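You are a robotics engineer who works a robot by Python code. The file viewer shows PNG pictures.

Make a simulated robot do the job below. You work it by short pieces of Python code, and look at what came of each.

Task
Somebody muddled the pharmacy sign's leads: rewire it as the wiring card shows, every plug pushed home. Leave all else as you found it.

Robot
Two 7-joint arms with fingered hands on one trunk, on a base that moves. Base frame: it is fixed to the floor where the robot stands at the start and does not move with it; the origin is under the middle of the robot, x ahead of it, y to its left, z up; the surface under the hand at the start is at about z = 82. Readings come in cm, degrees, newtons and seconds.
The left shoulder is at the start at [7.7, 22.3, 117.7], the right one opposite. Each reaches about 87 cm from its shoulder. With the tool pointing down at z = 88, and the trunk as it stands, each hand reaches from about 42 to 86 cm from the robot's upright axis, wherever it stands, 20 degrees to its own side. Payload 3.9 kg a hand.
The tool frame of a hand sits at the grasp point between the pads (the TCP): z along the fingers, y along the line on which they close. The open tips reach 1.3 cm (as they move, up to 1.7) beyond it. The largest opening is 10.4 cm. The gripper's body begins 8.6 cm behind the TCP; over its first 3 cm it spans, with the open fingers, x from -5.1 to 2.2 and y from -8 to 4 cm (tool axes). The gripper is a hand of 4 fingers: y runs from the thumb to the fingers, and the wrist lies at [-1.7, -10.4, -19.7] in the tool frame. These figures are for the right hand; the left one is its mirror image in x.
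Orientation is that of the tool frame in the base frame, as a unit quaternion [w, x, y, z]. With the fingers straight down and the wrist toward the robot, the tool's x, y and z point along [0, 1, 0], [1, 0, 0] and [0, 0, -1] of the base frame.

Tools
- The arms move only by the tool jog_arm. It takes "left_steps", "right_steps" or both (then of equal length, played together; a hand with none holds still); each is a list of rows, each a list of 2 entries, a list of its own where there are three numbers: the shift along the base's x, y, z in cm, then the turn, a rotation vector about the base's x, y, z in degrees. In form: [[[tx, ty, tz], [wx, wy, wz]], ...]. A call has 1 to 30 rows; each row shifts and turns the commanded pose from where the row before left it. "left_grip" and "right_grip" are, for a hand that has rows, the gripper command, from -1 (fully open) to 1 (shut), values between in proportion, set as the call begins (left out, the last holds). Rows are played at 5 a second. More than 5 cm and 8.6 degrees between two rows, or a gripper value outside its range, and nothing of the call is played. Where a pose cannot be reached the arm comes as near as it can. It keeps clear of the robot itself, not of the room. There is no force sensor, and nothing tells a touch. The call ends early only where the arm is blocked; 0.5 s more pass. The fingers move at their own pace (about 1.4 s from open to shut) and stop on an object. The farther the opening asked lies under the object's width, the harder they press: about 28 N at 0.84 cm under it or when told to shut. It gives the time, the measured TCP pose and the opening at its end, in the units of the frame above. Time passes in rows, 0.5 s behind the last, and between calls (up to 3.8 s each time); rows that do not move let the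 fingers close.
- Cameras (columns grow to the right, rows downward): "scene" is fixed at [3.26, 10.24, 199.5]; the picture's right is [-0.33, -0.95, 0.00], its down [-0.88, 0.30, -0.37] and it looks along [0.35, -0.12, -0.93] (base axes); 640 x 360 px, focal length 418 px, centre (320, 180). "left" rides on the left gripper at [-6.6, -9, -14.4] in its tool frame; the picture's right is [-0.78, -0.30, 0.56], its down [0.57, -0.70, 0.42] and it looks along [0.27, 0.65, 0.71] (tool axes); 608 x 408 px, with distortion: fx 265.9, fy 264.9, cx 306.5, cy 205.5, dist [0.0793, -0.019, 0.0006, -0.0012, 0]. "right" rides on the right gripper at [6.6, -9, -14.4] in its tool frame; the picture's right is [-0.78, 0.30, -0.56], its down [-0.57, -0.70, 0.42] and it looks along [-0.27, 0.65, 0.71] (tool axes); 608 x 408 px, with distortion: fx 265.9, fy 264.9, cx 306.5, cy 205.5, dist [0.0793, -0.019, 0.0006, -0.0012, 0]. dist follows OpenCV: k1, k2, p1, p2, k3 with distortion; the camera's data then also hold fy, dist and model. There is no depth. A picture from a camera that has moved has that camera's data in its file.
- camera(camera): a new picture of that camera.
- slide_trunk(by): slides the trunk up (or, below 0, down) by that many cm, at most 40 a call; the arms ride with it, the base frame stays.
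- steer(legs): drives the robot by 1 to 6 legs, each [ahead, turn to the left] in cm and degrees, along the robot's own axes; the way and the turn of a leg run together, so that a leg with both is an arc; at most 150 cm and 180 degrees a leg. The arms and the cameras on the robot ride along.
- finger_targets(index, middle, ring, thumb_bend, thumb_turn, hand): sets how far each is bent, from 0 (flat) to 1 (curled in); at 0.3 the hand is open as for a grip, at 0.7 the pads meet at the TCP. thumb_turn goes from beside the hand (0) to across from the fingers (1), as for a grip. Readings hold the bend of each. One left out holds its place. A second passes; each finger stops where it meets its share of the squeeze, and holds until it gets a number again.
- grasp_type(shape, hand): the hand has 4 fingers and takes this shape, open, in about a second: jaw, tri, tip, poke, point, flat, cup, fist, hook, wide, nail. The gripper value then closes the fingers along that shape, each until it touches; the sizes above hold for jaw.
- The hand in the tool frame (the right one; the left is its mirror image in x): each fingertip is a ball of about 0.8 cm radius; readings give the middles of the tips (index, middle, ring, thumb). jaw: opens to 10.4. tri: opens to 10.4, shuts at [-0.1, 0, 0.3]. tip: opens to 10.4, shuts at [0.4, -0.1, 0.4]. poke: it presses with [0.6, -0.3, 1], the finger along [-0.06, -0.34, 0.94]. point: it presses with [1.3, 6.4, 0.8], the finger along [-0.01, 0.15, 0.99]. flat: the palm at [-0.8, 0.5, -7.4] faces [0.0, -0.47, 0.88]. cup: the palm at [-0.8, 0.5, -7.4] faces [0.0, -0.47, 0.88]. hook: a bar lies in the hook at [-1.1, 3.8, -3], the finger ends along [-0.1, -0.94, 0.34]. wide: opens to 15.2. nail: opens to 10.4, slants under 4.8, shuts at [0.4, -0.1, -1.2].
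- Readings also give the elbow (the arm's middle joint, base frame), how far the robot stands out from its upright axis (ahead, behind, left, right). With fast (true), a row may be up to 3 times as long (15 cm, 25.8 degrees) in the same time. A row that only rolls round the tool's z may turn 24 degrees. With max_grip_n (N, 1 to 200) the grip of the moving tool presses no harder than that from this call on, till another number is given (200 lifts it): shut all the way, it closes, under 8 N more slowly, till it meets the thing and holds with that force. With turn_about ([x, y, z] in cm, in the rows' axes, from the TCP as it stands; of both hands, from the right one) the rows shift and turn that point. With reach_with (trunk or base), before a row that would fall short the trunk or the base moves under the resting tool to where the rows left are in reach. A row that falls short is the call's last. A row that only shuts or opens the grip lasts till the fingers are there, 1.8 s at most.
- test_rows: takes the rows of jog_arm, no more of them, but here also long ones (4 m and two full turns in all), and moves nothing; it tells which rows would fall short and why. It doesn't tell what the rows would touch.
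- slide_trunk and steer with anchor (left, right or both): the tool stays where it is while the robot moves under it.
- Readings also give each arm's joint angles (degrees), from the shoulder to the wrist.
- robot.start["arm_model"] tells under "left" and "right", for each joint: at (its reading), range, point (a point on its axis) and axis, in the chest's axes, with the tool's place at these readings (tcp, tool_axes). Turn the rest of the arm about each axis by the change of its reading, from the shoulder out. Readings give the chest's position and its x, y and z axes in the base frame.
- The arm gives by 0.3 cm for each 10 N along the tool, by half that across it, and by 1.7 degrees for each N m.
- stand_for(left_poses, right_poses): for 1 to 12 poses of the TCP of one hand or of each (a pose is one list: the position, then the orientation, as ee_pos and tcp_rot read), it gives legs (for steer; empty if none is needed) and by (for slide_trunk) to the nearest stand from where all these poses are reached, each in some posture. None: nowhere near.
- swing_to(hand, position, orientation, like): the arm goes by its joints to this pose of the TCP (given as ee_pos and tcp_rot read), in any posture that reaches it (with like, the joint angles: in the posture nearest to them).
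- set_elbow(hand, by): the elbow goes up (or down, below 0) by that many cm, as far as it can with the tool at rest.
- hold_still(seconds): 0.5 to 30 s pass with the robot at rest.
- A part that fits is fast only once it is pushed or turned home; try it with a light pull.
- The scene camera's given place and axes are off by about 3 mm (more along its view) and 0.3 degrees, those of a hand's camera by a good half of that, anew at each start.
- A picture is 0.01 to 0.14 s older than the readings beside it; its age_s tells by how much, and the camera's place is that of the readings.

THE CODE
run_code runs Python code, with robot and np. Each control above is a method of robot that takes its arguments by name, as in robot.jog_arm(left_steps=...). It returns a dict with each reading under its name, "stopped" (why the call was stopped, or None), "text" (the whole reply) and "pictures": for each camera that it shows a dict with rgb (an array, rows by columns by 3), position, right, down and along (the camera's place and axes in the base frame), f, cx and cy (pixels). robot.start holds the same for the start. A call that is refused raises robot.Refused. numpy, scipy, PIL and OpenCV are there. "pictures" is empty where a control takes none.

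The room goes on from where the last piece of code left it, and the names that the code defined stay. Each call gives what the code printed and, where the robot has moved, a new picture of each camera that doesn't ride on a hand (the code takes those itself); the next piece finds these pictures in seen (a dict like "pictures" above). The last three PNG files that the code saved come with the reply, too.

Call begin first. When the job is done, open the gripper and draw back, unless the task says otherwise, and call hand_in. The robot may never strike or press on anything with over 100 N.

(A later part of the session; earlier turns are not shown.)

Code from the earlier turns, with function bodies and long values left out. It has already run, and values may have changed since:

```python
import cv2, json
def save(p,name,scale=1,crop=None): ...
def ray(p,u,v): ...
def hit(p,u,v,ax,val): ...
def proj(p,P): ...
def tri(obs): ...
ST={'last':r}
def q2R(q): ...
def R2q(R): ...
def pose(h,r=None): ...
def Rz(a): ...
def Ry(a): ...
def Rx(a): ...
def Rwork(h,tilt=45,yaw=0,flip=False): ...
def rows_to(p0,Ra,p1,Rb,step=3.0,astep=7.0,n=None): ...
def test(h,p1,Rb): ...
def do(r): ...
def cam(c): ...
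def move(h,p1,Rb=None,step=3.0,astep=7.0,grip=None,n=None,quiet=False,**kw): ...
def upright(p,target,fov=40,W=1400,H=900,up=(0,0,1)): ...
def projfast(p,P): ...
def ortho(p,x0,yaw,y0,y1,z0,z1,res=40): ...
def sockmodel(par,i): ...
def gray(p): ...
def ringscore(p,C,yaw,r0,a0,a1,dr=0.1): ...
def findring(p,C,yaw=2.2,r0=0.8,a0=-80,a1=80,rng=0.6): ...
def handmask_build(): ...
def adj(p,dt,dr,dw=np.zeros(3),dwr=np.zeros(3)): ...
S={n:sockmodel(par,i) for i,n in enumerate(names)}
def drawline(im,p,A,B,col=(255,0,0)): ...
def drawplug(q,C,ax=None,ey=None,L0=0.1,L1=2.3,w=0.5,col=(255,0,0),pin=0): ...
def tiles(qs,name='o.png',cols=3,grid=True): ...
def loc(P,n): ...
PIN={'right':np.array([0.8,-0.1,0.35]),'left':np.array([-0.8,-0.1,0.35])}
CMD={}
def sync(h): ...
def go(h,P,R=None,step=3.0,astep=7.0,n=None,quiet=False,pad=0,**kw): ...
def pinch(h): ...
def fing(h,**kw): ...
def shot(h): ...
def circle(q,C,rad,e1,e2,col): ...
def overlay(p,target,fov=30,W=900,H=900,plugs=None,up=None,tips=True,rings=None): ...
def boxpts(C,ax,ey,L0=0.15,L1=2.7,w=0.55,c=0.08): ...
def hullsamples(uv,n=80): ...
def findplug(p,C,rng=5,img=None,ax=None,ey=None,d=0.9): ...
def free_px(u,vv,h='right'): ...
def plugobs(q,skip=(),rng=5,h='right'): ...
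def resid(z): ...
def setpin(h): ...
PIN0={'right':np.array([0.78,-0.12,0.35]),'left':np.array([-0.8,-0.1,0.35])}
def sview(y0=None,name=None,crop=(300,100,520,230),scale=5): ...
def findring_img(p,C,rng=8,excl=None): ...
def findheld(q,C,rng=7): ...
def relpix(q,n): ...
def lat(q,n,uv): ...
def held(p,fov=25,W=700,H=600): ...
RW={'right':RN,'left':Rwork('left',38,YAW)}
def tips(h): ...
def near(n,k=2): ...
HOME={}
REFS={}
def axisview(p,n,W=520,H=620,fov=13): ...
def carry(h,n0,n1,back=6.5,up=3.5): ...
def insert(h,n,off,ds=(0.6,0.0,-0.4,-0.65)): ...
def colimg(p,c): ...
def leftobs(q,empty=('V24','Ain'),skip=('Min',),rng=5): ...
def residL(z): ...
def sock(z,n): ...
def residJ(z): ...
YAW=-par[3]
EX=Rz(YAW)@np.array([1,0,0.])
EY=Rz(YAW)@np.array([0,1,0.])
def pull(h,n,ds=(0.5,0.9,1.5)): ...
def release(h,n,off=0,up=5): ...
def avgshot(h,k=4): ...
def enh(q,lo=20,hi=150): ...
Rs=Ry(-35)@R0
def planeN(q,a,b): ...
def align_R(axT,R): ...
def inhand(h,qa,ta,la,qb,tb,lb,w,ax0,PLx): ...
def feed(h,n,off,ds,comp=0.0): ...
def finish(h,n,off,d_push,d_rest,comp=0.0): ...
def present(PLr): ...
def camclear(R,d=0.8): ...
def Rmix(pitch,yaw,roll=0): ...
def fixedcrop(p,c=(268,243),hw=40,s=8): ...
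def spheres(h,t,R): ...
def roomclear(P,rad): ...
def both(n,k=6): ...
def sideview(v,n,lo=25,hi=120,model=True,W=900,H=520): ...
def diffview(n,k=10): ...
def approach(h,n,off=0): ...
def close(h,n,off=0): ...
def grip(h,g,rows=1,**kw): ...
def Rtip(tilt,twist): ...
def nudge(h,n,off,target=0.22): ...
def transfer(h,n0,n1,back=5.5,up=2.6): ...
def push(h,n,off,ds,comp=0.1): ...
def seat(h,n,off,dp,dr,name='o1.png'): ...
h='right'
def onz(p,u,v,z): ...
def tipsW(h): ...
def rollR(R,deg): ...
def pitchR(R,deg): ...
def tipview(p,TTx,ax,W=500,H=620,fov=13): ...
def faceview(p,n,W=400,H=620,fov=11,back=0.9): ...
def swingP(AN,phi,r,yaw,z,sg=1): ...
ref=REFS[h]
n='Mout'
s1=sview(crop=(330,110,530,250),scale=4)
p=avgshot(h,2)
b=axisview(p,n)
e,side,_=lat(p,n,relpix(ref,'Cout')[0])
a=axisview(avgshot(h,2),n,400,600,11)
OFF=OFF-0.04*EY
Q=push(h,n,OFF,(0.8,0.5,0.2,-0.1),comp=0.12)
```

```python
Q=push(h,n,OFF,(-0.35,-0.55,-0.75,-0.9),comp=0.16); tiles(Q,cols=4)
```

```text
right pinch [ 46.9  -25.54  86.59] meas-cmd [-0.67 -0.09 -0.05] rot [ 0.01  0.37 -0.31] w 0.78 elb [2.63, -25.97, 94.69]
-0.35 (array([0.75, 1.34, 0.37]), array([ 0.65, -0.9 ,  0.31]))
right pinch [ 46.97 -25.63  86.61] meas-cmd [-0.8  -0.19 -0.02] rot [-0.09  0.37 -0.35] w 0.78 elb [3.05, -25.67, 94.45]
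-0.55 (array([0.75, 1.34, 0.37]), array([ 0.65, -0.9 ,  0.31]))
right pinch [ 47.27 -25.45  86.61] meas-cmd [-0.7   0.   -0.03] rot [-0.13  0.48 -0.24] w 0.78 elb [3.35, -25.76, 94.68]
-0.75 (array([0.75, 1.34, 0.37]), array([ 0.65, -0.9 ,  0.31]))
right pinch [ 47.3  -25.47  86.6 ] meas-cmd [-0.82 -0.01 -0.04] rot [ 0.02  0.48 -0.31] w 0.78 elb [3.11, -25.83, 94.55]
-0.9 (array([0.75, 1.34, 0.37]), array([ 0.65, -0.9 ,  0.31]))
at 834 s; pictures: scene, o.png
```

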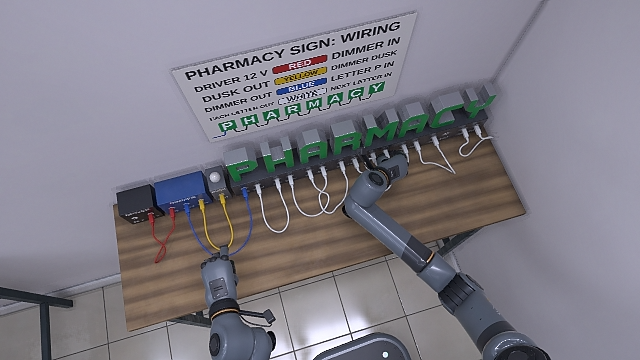

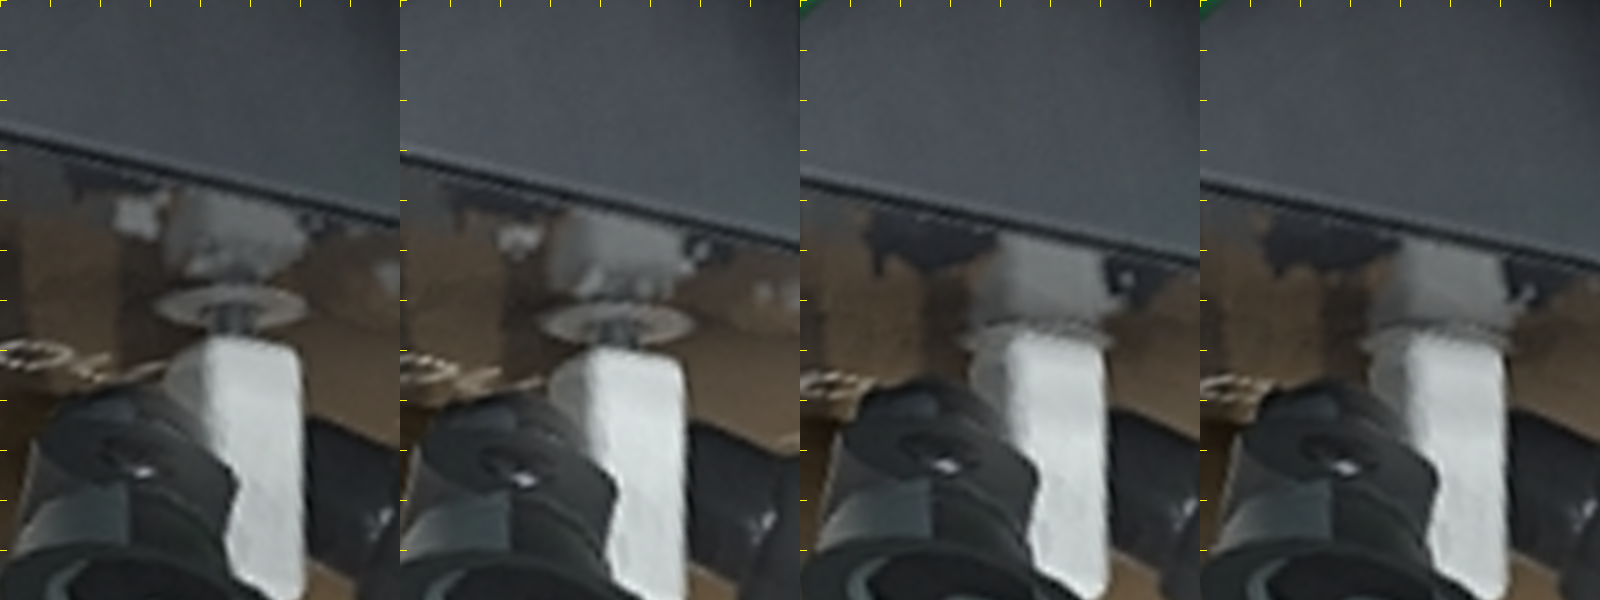

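```python
seat(h,n,OFF+0.1*EY,-0.9,-0.35,'o.png')
go(h,[33,-33,94],RW[h],step=2)
p=avgshot(h,2); save(upright(p,[43,-27,85],65,1300,800),'o1.png')
go(h,[33,-45,95],RW[h],step=2,quiet=True)
save(sview(crop=(330,90,560,230),scale=5),'o2.png')
```

```text
right pinch [ 47.3  -25.47  86.6 ] meas-cmd [-0.82 -0.   -0.04] rot [ 0.02  0.48 -0.31] w 0.78 elb [3.11, -25.83, 94.55]
right idx [0.94 2.03 0.33] thb [ 0.3  -1.42  0.39] gap 1.91 bend [0.61, 1.0, 1.0, 0.67, 1.0] w 2.02
right idx [0.71 1.77 0.41] thb [ 0.93 -1.86  0.39] gap 2.04 bend [0.62, 1.0, 1.0, 0.64, 0.95] w 2.21
right pinch [ 32.57 -32.98  93.98] meas-cmd [-0.43  0.02 -0.02] rot [0.14 0.18 0.  ] w 2.21 elb [-8.82, -33.38, 91.04]
at 845 s; pictures: scene, o.png, o1.png, o2.png
```

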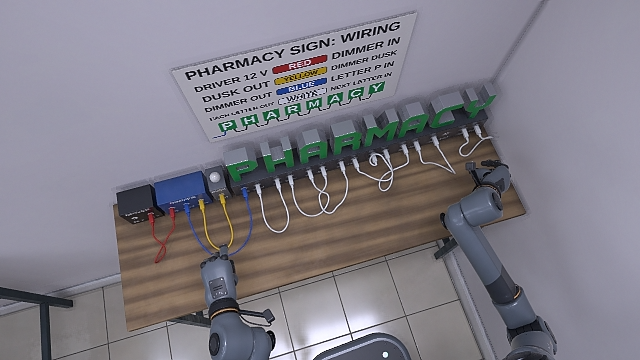

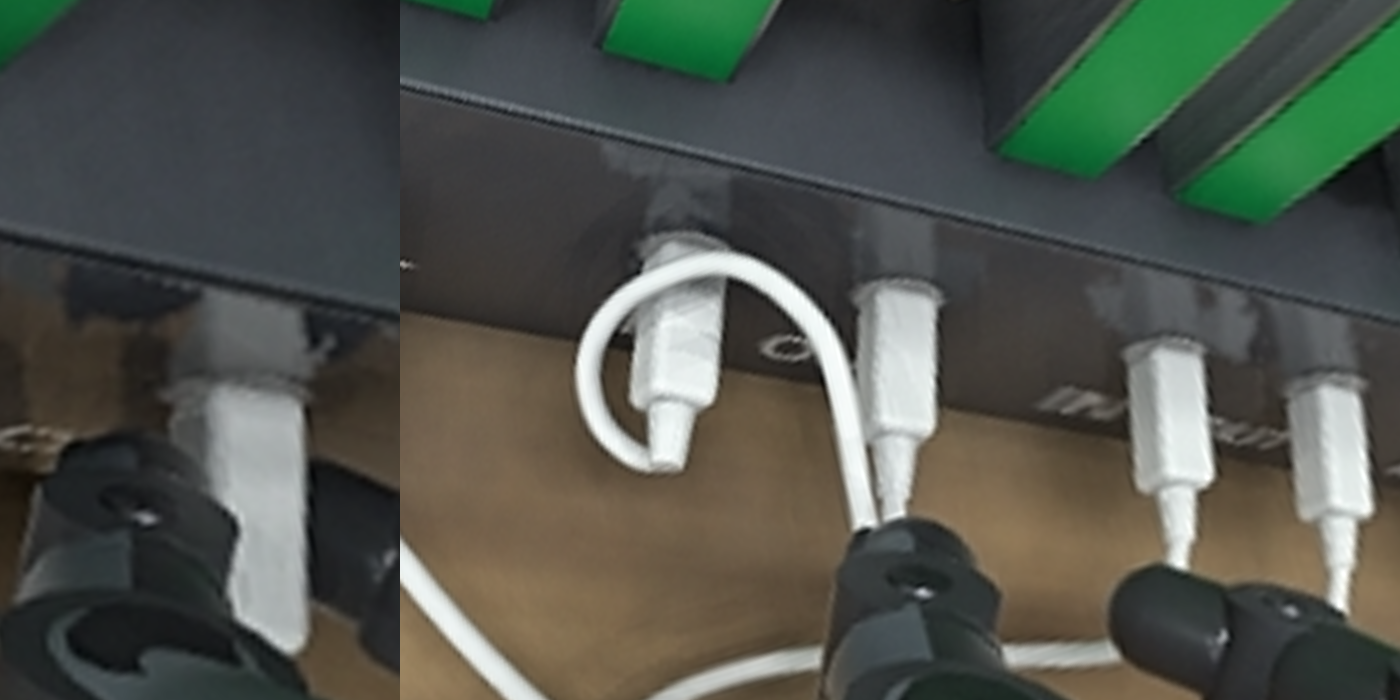

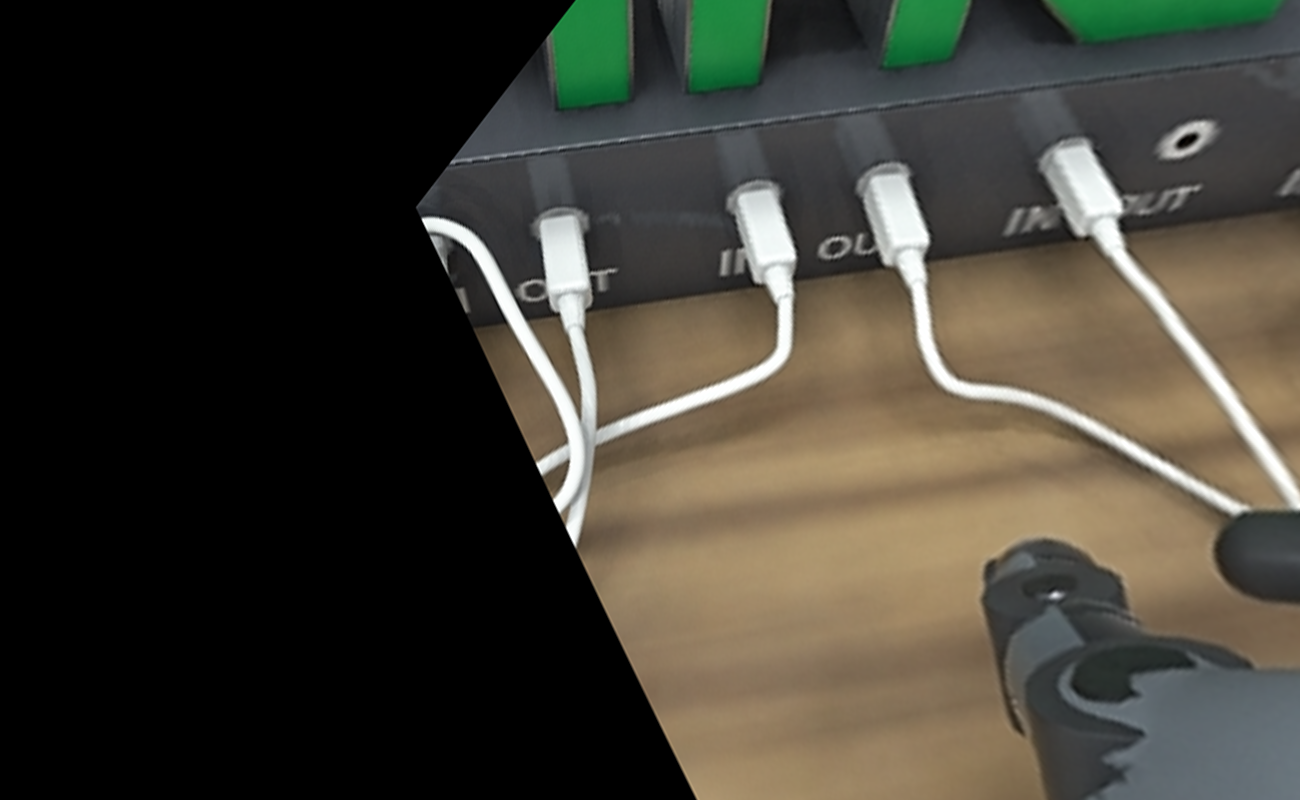

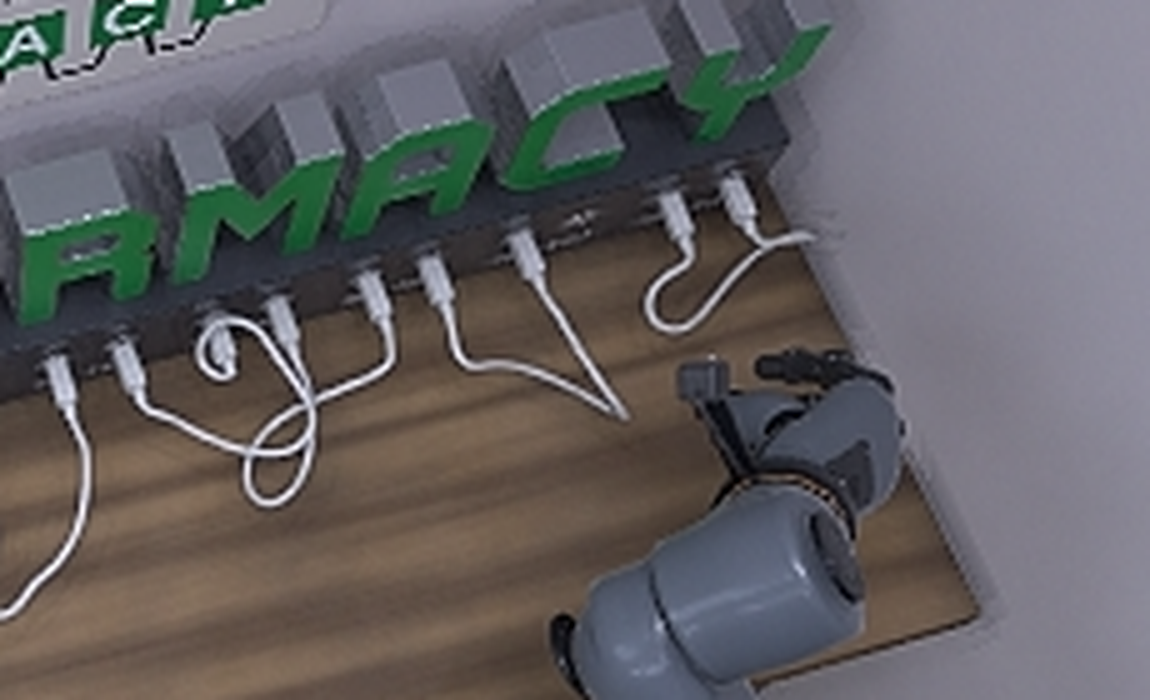

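```python
def resync(h,P):
    E=[]
    for d in ([0,0,0],[1,0,0],[0,1,0],[0,0,1],[0,0,0]):
        go(h,np.array(P)+d,quiet=True,pad=1); E.append(pose(h)[0]-CMD[h][0])
    e=np.mean(E,0); print('drift',e); CMD[h]=(CMD[h][0]+e,CMD[h][1])
resync(h,[38,-52,94])
n='Yout'; off=0.15*EX+np.array([0,0,-0.15])
approach(h,n,off)
```

```text
drift [-0.24  0.09 -0.12]
right pinch [ 40.03 -54.5   92.75] meas-cmd [-0.    0.06  0.13] rot [0.36 0.29 0.07] w 2.21 elb [-6.34, -39.41, 96.27]
right idx [0.71 1.77 0.41] thb [ 0.93 -1.86  0.39] gap 2.04 bend [0.62, 1.0, 1.0, 0.64, 0.95] w 2.21
right pinch [ 41.76 -54.49  89.58] meas-cmd [0.08 0.15 0.11] rot [ 0.03  0.19 -0.04] w 2.21 elb [-5.42, -38.9, 95.86]
right pinch [ 45.52 -54.81  89.49] meas-cmd [-0.16  0.03  0.02] rot [ 0.03  0.19 -0.04] w 2.21 elb [-1.52, -37.82, 97.0]
right pinch [ 45.6  -54.75  86.59] meas-cmd [-0.08  0.09  0.12] rot [ 0.03  0.19 -0.04] w 2.21 elb [-1.96, -37.86, 96.53]
(array([0.71, 1.77, 0.41]), array([ 0.93, -1.86,  0.39])) [20.4, 34.7, -3.8, 74.2, -8.2, -66.0, 114.1]
at 854 s; pictures: scene, o.png
```

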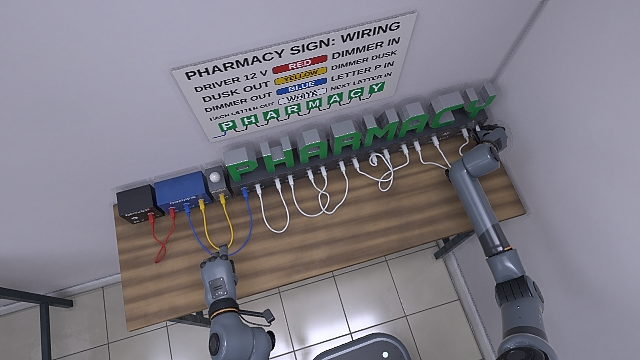

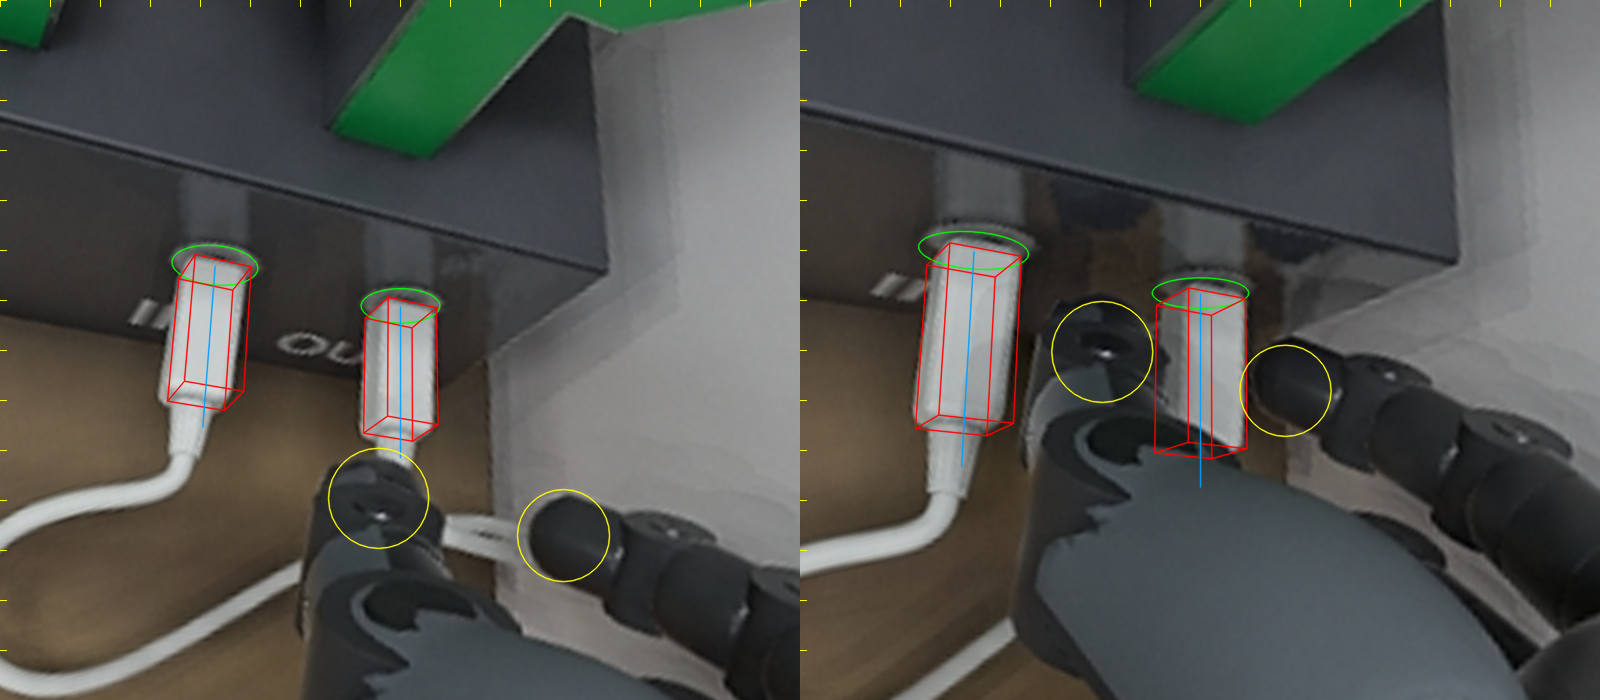

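```python
off=off+np.array([0,0,-0.08])
go(h,S[n]-1.5*EX+off,step=0.2,quiet=True)
p=close(h,n,off); a=held(p,24,500,500)
nudge(h,n,off); b=held(shot(h),24,500,500)
tiles([a,b],'o1.png',cols=2)
```

```text
right idx [0.88 1.41 0.46] thb [ 0.77 -1.21  0.36] gap 1.02 bend [0.65, 1.0, 1.0, 0.66, 0.96] w 1.05
right idx [0.81 1.33 0.52] thb [ 0.89 -1.    0.4 ] gap 0.73 bend [0.65, 1.0, 1.0, 0.7, 0.97] w 0.83
right pinch [ 45.68 -54.89  86.38] meas-cmd [ 0.01 -0.05 -0.01] rot [ 0.03  0.19 -0.04] w 0.83 elb [-2.19, -37.43, 96.43]
home -1.2271164849617144 4.180807667080281e-15 -0.2735848796239537 (array([0.81, 1.39, 0.45]), array([ 0.78, -0.94,  0.42]))
right pinch [ 45.51 -54.93  86.54] meas-cmd [-0.17 -0.09  0.15] rot [ 0.11  0.19 -0.25] w 0.83 elb [-1.56, -37.8, 96.19]
home -1.285848613293224 -5.259839760722994e-16 -0.28774599192668404 (array([0.81, 1.39, 0.45]), array([ 0.78, -0.94,  0.42])) 0.83
at 858 s; pictures: scene, o1.png
```

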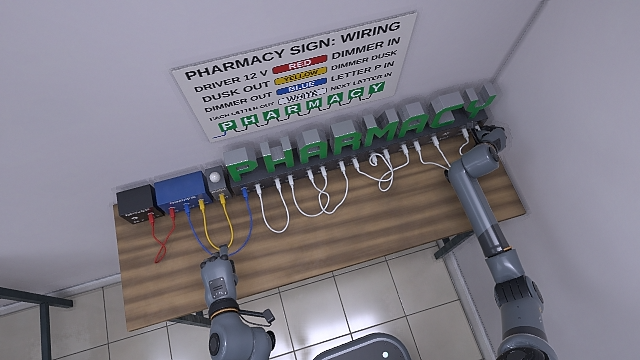

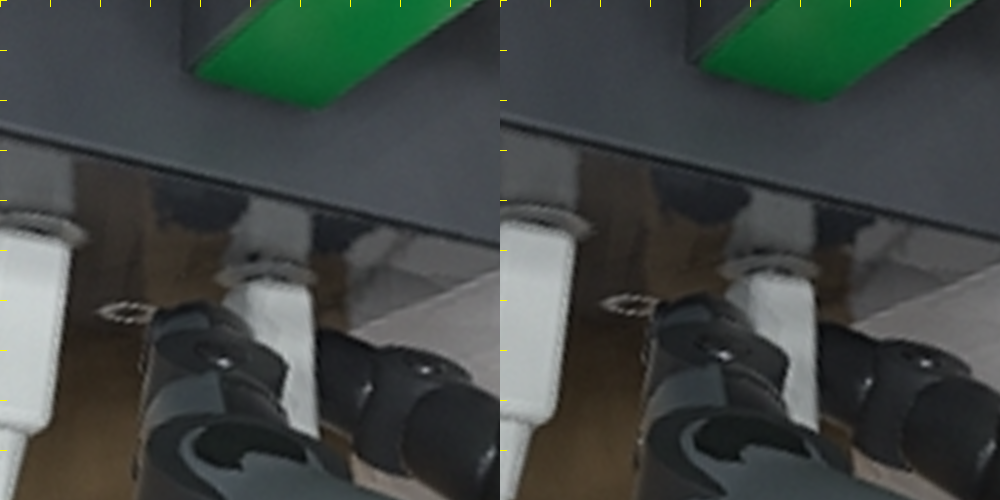

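```python
Q=pull(h,n,(0.5,0.95,1.5)); tiles(Q,'o2.png',cols=3); print(ST['last'][h+'_width'])
if ST['last'][h+'_width']>0.74:
    e,side=transfer(h,'Yout','Cout',back=7.5,up=2.8); n='Cout'
```

```text
right pinch [ 45.49 -54.69  86.47] meas-cmd [0.25 0.13 0.13] rot [ 0.14  0.04 -0.  ] w 0.83 elb [-2.34, -37.53, 95.79]
0.5 (array([0.74, 1.45, 0.47]), array([ 0.95, -0.74,  0.45]))
right pinch [ 44.88 -54.69  86.31] meas-cmd [ 0.09  0.11 -0.02] rot [0.14 0.18 0.  ] w 0.82 elb [-2.64, -37.91, 95.97]
0.95 (array([0.74, 1.45, 0.47]), array([ 0.78, -0.79,  0.42]))
right pinch [ 44.23 -54.69  86.32] meas-cmd [-0.01  0.08 -0.01] rot [0.14 0.18 0.  ] w 0.82 elb [-3.53, -37.71, 95.81]
1.5 (array([0.74, 1.45, 0.47]), array([ 0.78, -0.79,  0.42]))
0.82
axisview Yout score 80 px per mm 12.0 side [ 0.04  0.85 -0.53] ring shift [ 1.15 -1.45]
right pinch [ 44.52 -45.03  86.48] meas-cmd [-0.21 -0.05  0.15] rot [0.14 0.18 0.  ] w 0.82 elb [-3.13, -34.69, 93.81]
axisview Cout score 90 px per mm 11.9 side [ 0.04  0.85 -0.53] ring shift [ 0.85 -0.35]
shift to match exit view: x 0.06 side 0.07 (array([0.74, 1.45, 0.47]), array([ 0.72, -0.83,  0.41])) 0.82
at 868 s; pictures: scene, o2.png, o.png, o1.png
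```

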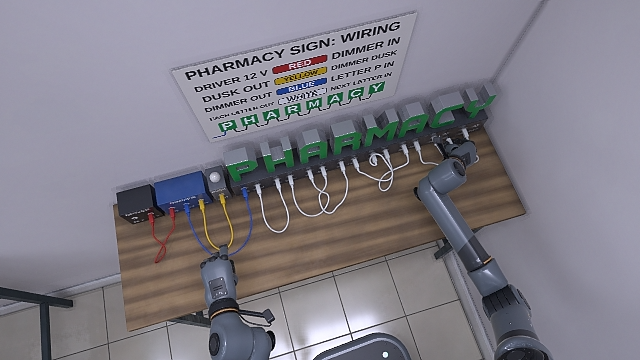

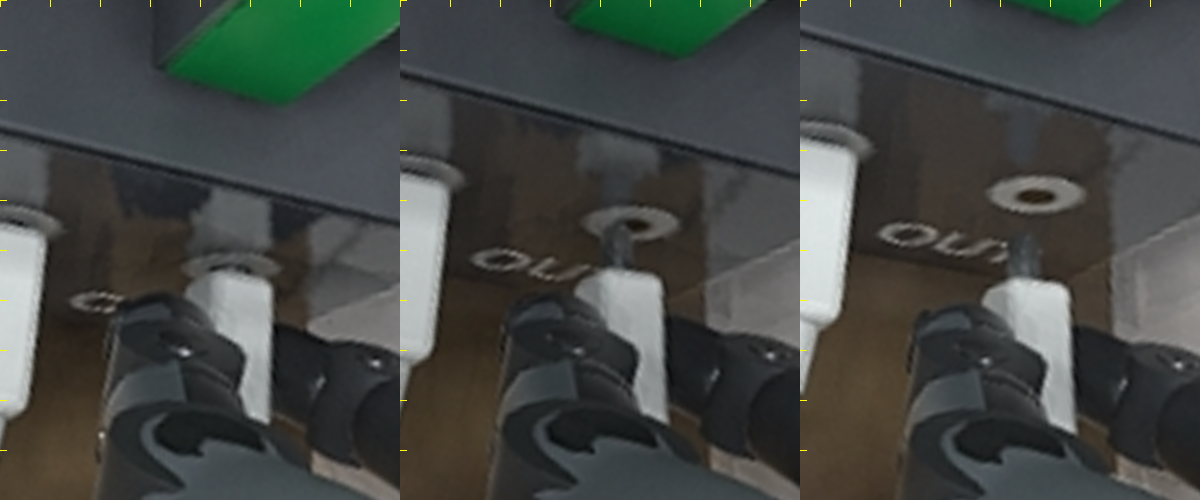

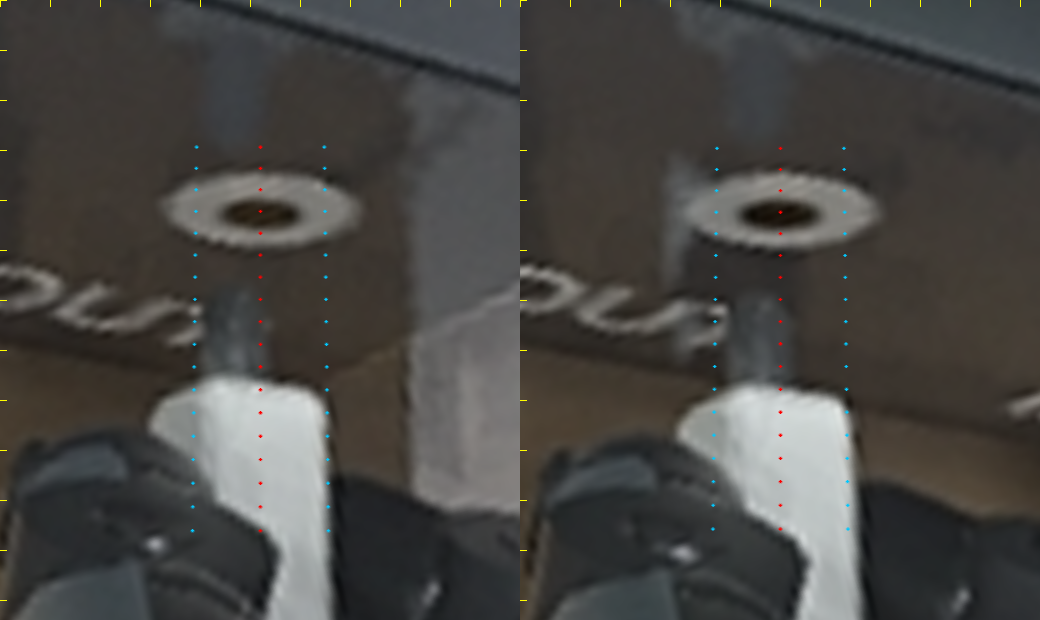

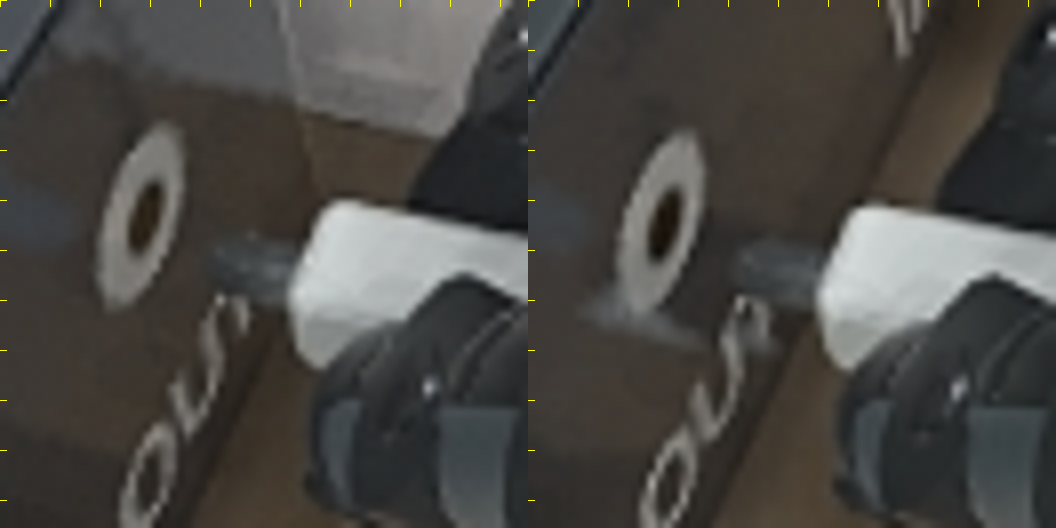

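```python
HOME[h]=HOME[h]+0.15*EX
OFF=-0.05*EY+np.array([0,0,0.02])
go(h,S[n]+HOME[h]-1.2*EX+OFF,Rz(-3.5)@RW[h],step=0.15,astep=1.5); a=axisview(avgshot(h,2),n,400,600,11)
Q=push(h,n,OFF,(0.8,0.5,0.2),comp=0.12); tiles([a]+Q,cols=4)
```

```text
right pinch [ 45.1  -44.99  86.47] meas-cmd [-0.07  0.07  0.12] rot [0.11 0.14 0.09] w 0.82 elb [-1.87, -33.94, 94.01]
axisview Cout score 78 px per mm 10.9 side [ 0.04  0.84 -0.54] ring shift [-0.6  -2.25]
right pinch [ 45.36 -44.91  86.51] meas-cmd [-0.21  0.17  0.16] rot [0.11 0.25 0.09] w 0.82 elb [-1.78, -33.86, 94.43]
0.8 (array([0.74, 1.45, 0.47]), array([ 0.72, -0.83,  0.41]))
right pinch [ 45.75 -44.95  86.37] meas-cmd [-0.12  0.14  0.02] rot [0.11 0.25 0.09] w 0.82 elb [-1.43, -33.78, 94.49]
0.5 (array([0.74, 1.45, 0.47]), array([ 0.72, -0.83,  0.41]))
right pinch [ 45.91 -44.98  86.49] meas-cmd [-0.26  0.09  0.14] rot [ 0.15  0.25 -0.02] w 0.78 elb [-1.03, -33.53, 94.61]
0.2 (array([0.74, 1.45, 0.47]), array([ 0.6 , -0.82,  0.38]))
at 872 s; pictures: scene, o.png
```

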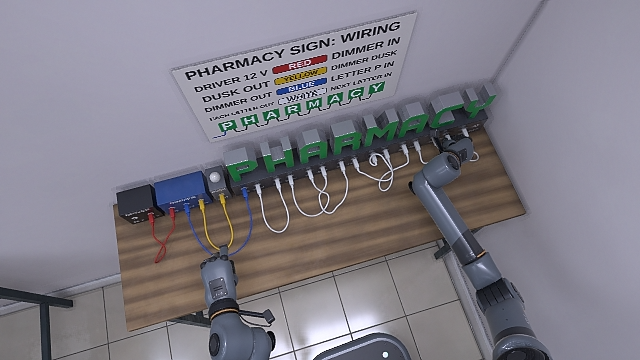

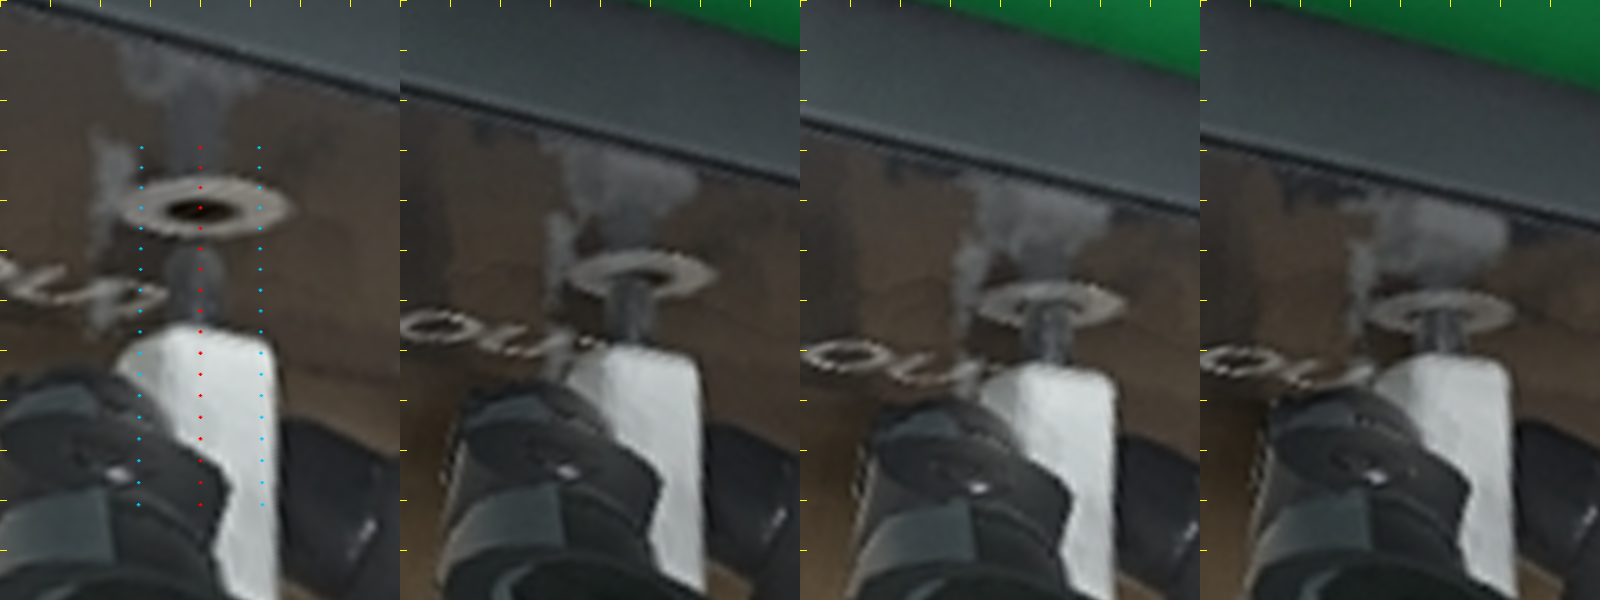

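```python
Q=push(h,n,OFF+np.array([0,0,-0.04]),(-0.1,-0.35,-0.55,-0.72),comp=0.14); tiles(Q,cols=4)
```

```text
right pinch [ 45.95 -45.05  86.63] meas-cmd [-0.52 -0.01  0.32] rot [ 0.08  0.25 -0.16] w 0.78 elb [-1.05, -33.67, 94.55]
-0.1 (array([0.74, 1.45, 0.47]), array([ 0.6 , -0.82,  0.38]))
right pinch [ 46.09 -45.08  86.45] meas-cmd [-0.64 -0.06  0.14] rot [ 0.22  0.25 -0.23] w 0.78 elb [-0.62, -33.46, 94.84]
-0.35 (array([0.74, 1.45, 0.47]), array([ 0.48, -0.79,  0.42]))
right pinch [ 46.39 -44.97  86.47] meas-cmd [-0.54  0.04  0.16] rot [ 0.22  0.25 -0.23] w 0.78 elb [-0.31, -33.77, 94.82]
-0.55 (array([0.74, 1.45, 0.47]), array([ 0.57, -0.77,  0.37]))
right pinch [ 46.34 -44.99  86.48] meas-cmd [-0.76  0.03  0.17] rot [ 0.22  0.25 -0.23] w 0.78 elb [-0.37, -33.82, 95.12]
-0.72 (array([0.74, 1.45, 0.47]), array([ 0.57, -0.77,  0.37]))
at 875 s; pictures: scene, o.png
```

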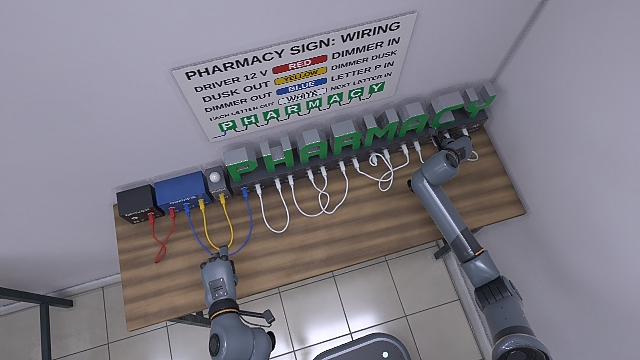

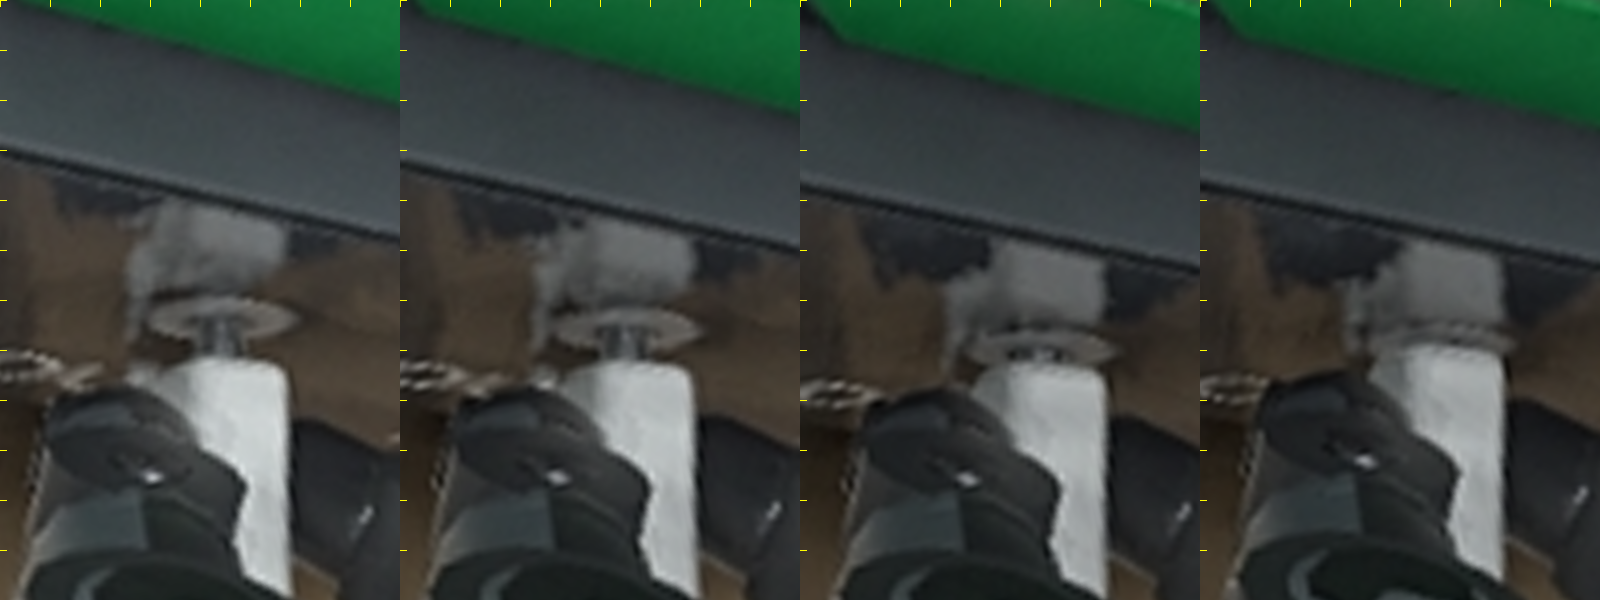

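```python
seat(h,n,OFF+0.08*EY+np.array([0,0,-0.04]),-0.85,-0.25,'o.png')
go(h,[30,-42,96],RW[h],step=2)
save(sview(crop=(330,90,560,230),scale=5),'o2.png')
```

```text
right pinch [ 46.38 -44.99  86.53] meas-cmd [-0.85  0.04  0.22] rot [ 0.22  0.25 -0.23] w 0.78 elb [-0.21, -33.52, 94.84]
right idx [0.95 2.   0.51] thb [ 0.38 -1.    0.41] gap 1.46 bend [0.59, 1.0, 1.0, 0.74, 1.0] w 1.6
right idx [0.88 1.88 0.39] thb [ 0.83 -1.91  0.4 ] gap 2.19 bend [0.62, 1.0, 1.0, 0.63, 0.95] w 2.25
right pinch [ 29.85 -41.72  96.18] meas-cmd [-0.15  0.28  0.18] rot [0.14 0.08 0.  ] w 2.24 elb [-12.63, -36.37, 92.17]
at 884 s; pictures: scene, o.png, o2.png
```

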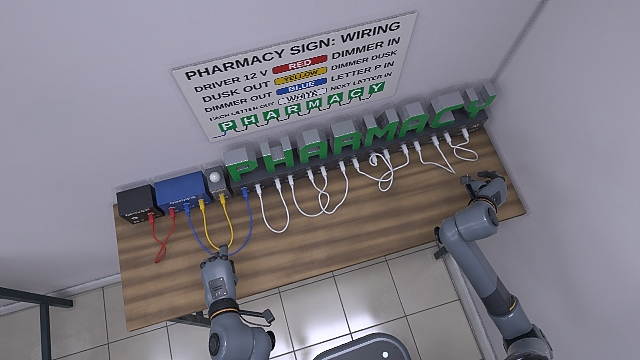

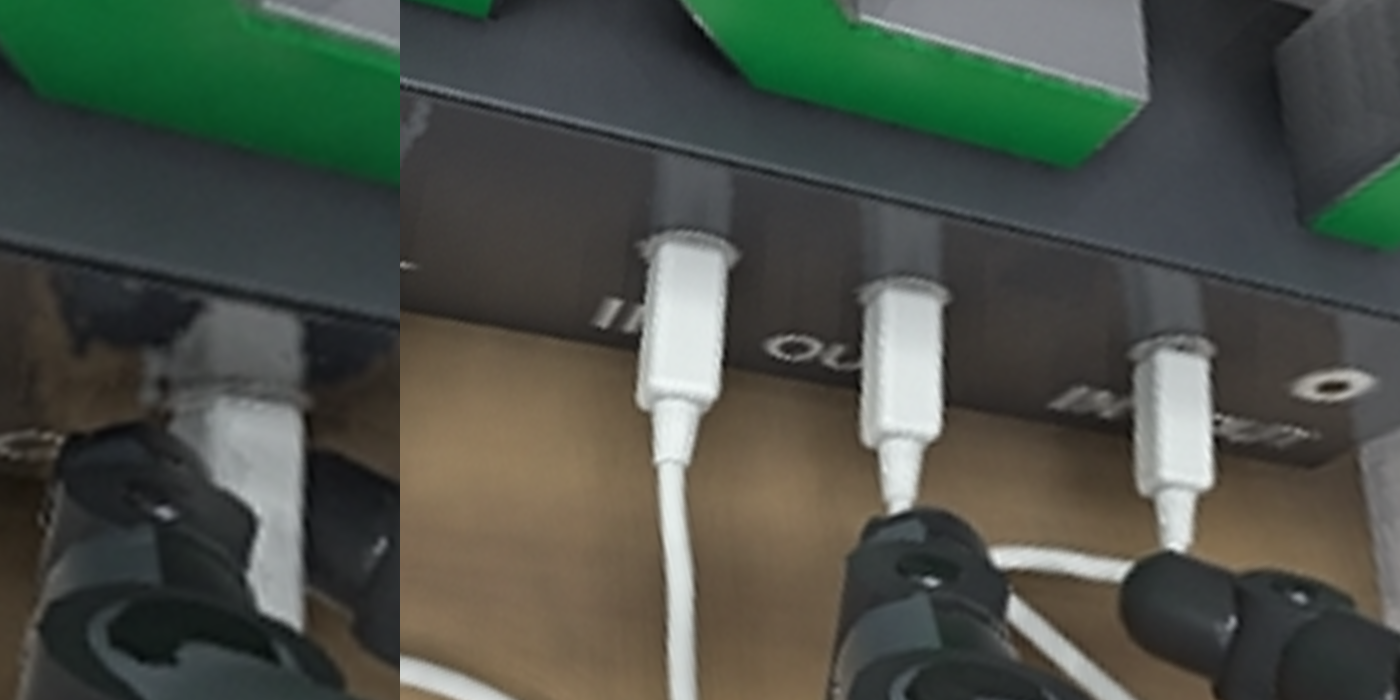

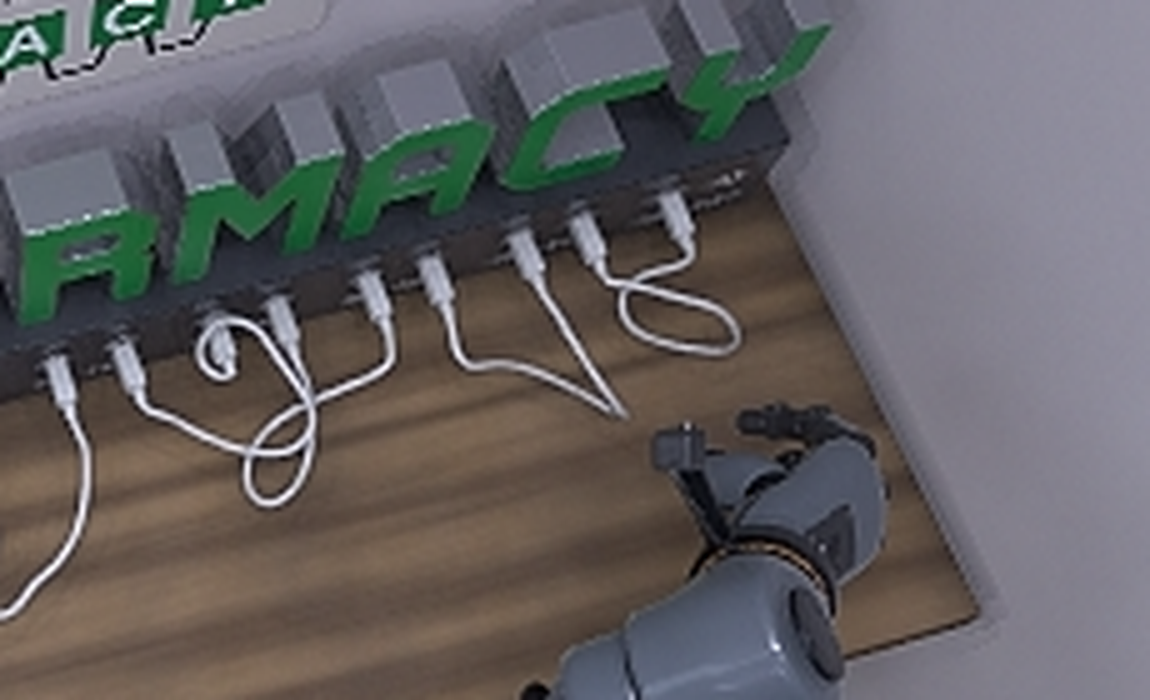

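```python
go('left',[28,40,100],Rs,step=3,quiet=True)
PIN[h]=PIN0[h].copy(); resync(h,[38,-52,94])
RV=Rwork(h,29,YAW)
def inspect_(n,dy=-4.6):
    ok=go(h,S[n]-1.8*EX+dy*EY+[0,0,4.8],RV,step=2.5,astep=5,quiet=True)
    p=avgshot(h,4); q=upright(p,S[n]-0.7*EX,10,320,400,up=EX); im=q['rgb'].copy()
    cv2.putText(im,n,(5,22),0,0.8,(255,255,0),2); return dict(rgb=im),ok
INS={}
for n_ in ['Yin','Cout','Cin','Bout','Bin','Mout','Min','Rout','Rin','Aout']:
    INS[n_],ok=inspect_(n_)
    if not ok: break
tiles(list(INS.values()),cols=5)
```

```text
drift [-0.1   0.08  0.1 ]
at 901 s; pictures: scene, o.png
```

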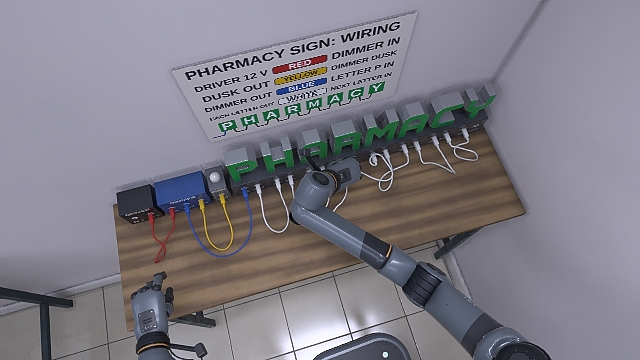

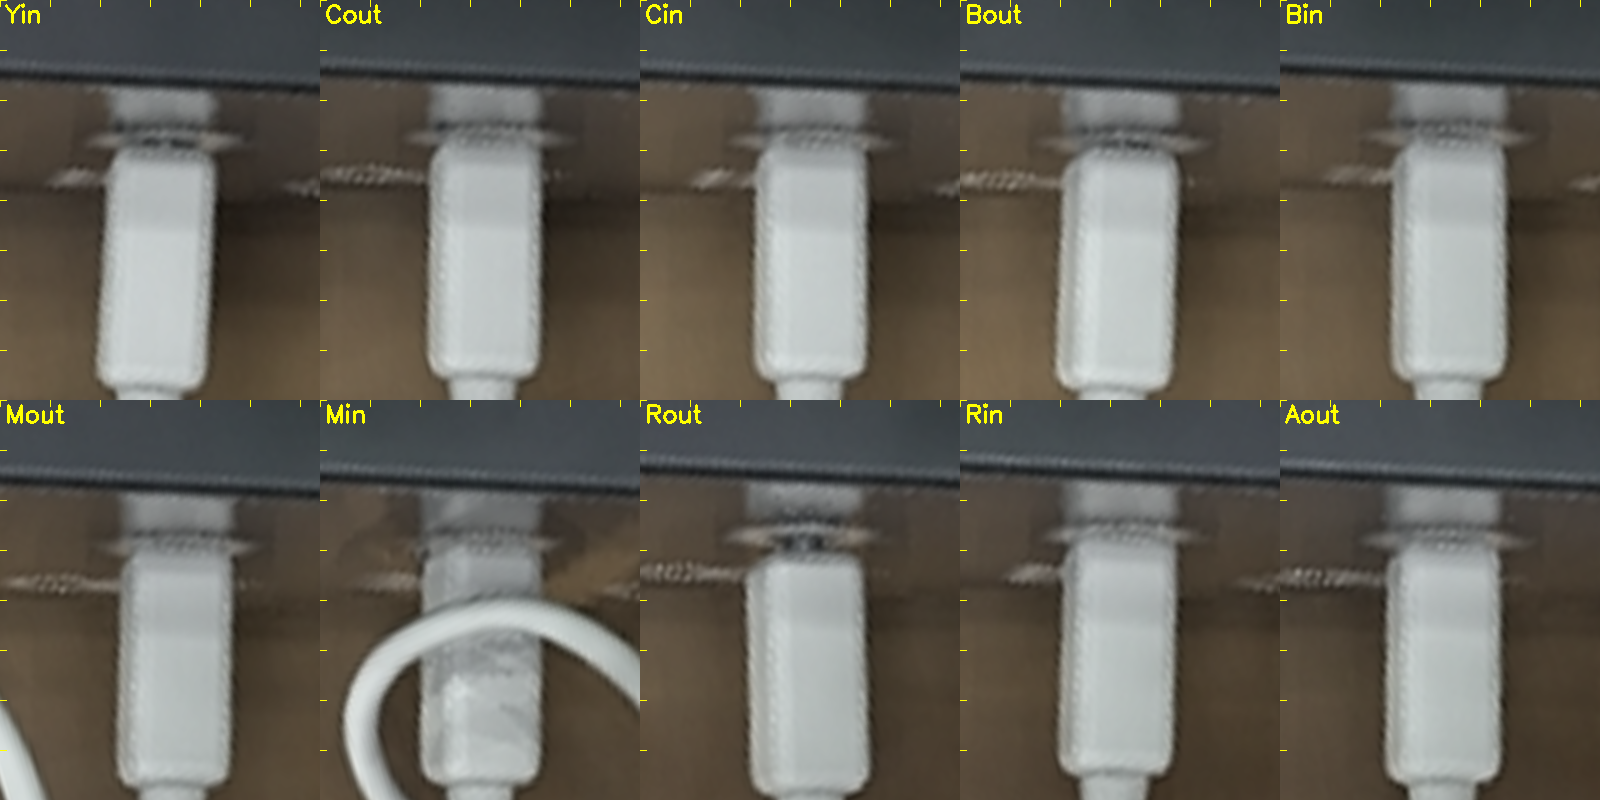

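```python
go('left',[22,52,104],Rs,step=3,quiet=True)
INS2={}
for n_ in ['Ain','Hout','Hin','Pout','Pin','Dusk','DimDusk']:
    t=test(h,S[n_]-1.8*EX-4.6*EY+[0,0,4.8]-RV@PIN[h],RV)
    if 'every row is in reach' not in t['text']: print(n_,t['text'][:300]); break
    if n_ in ('Dusk','DimDusk'): print(n_,'reachable'); break
    INS2[n_],ok=inspect_(n_)
    if not ok: break
tiles(list(INS2.values()),cols=5)
```

```text
Pout right hand would fall short: row 1, 2 (row 1: the arm would meet the robot's body; short by 1.4 cm and 0.0 degrees; no clear posture reaches the last pose from here; it does with the base 10.0 cm ahead and 0.0 to the left; it does with the tool turned by [26.0, -1.0, 15.0] degrees about the base axe
at 905 s; pictures: scene, o.png
```

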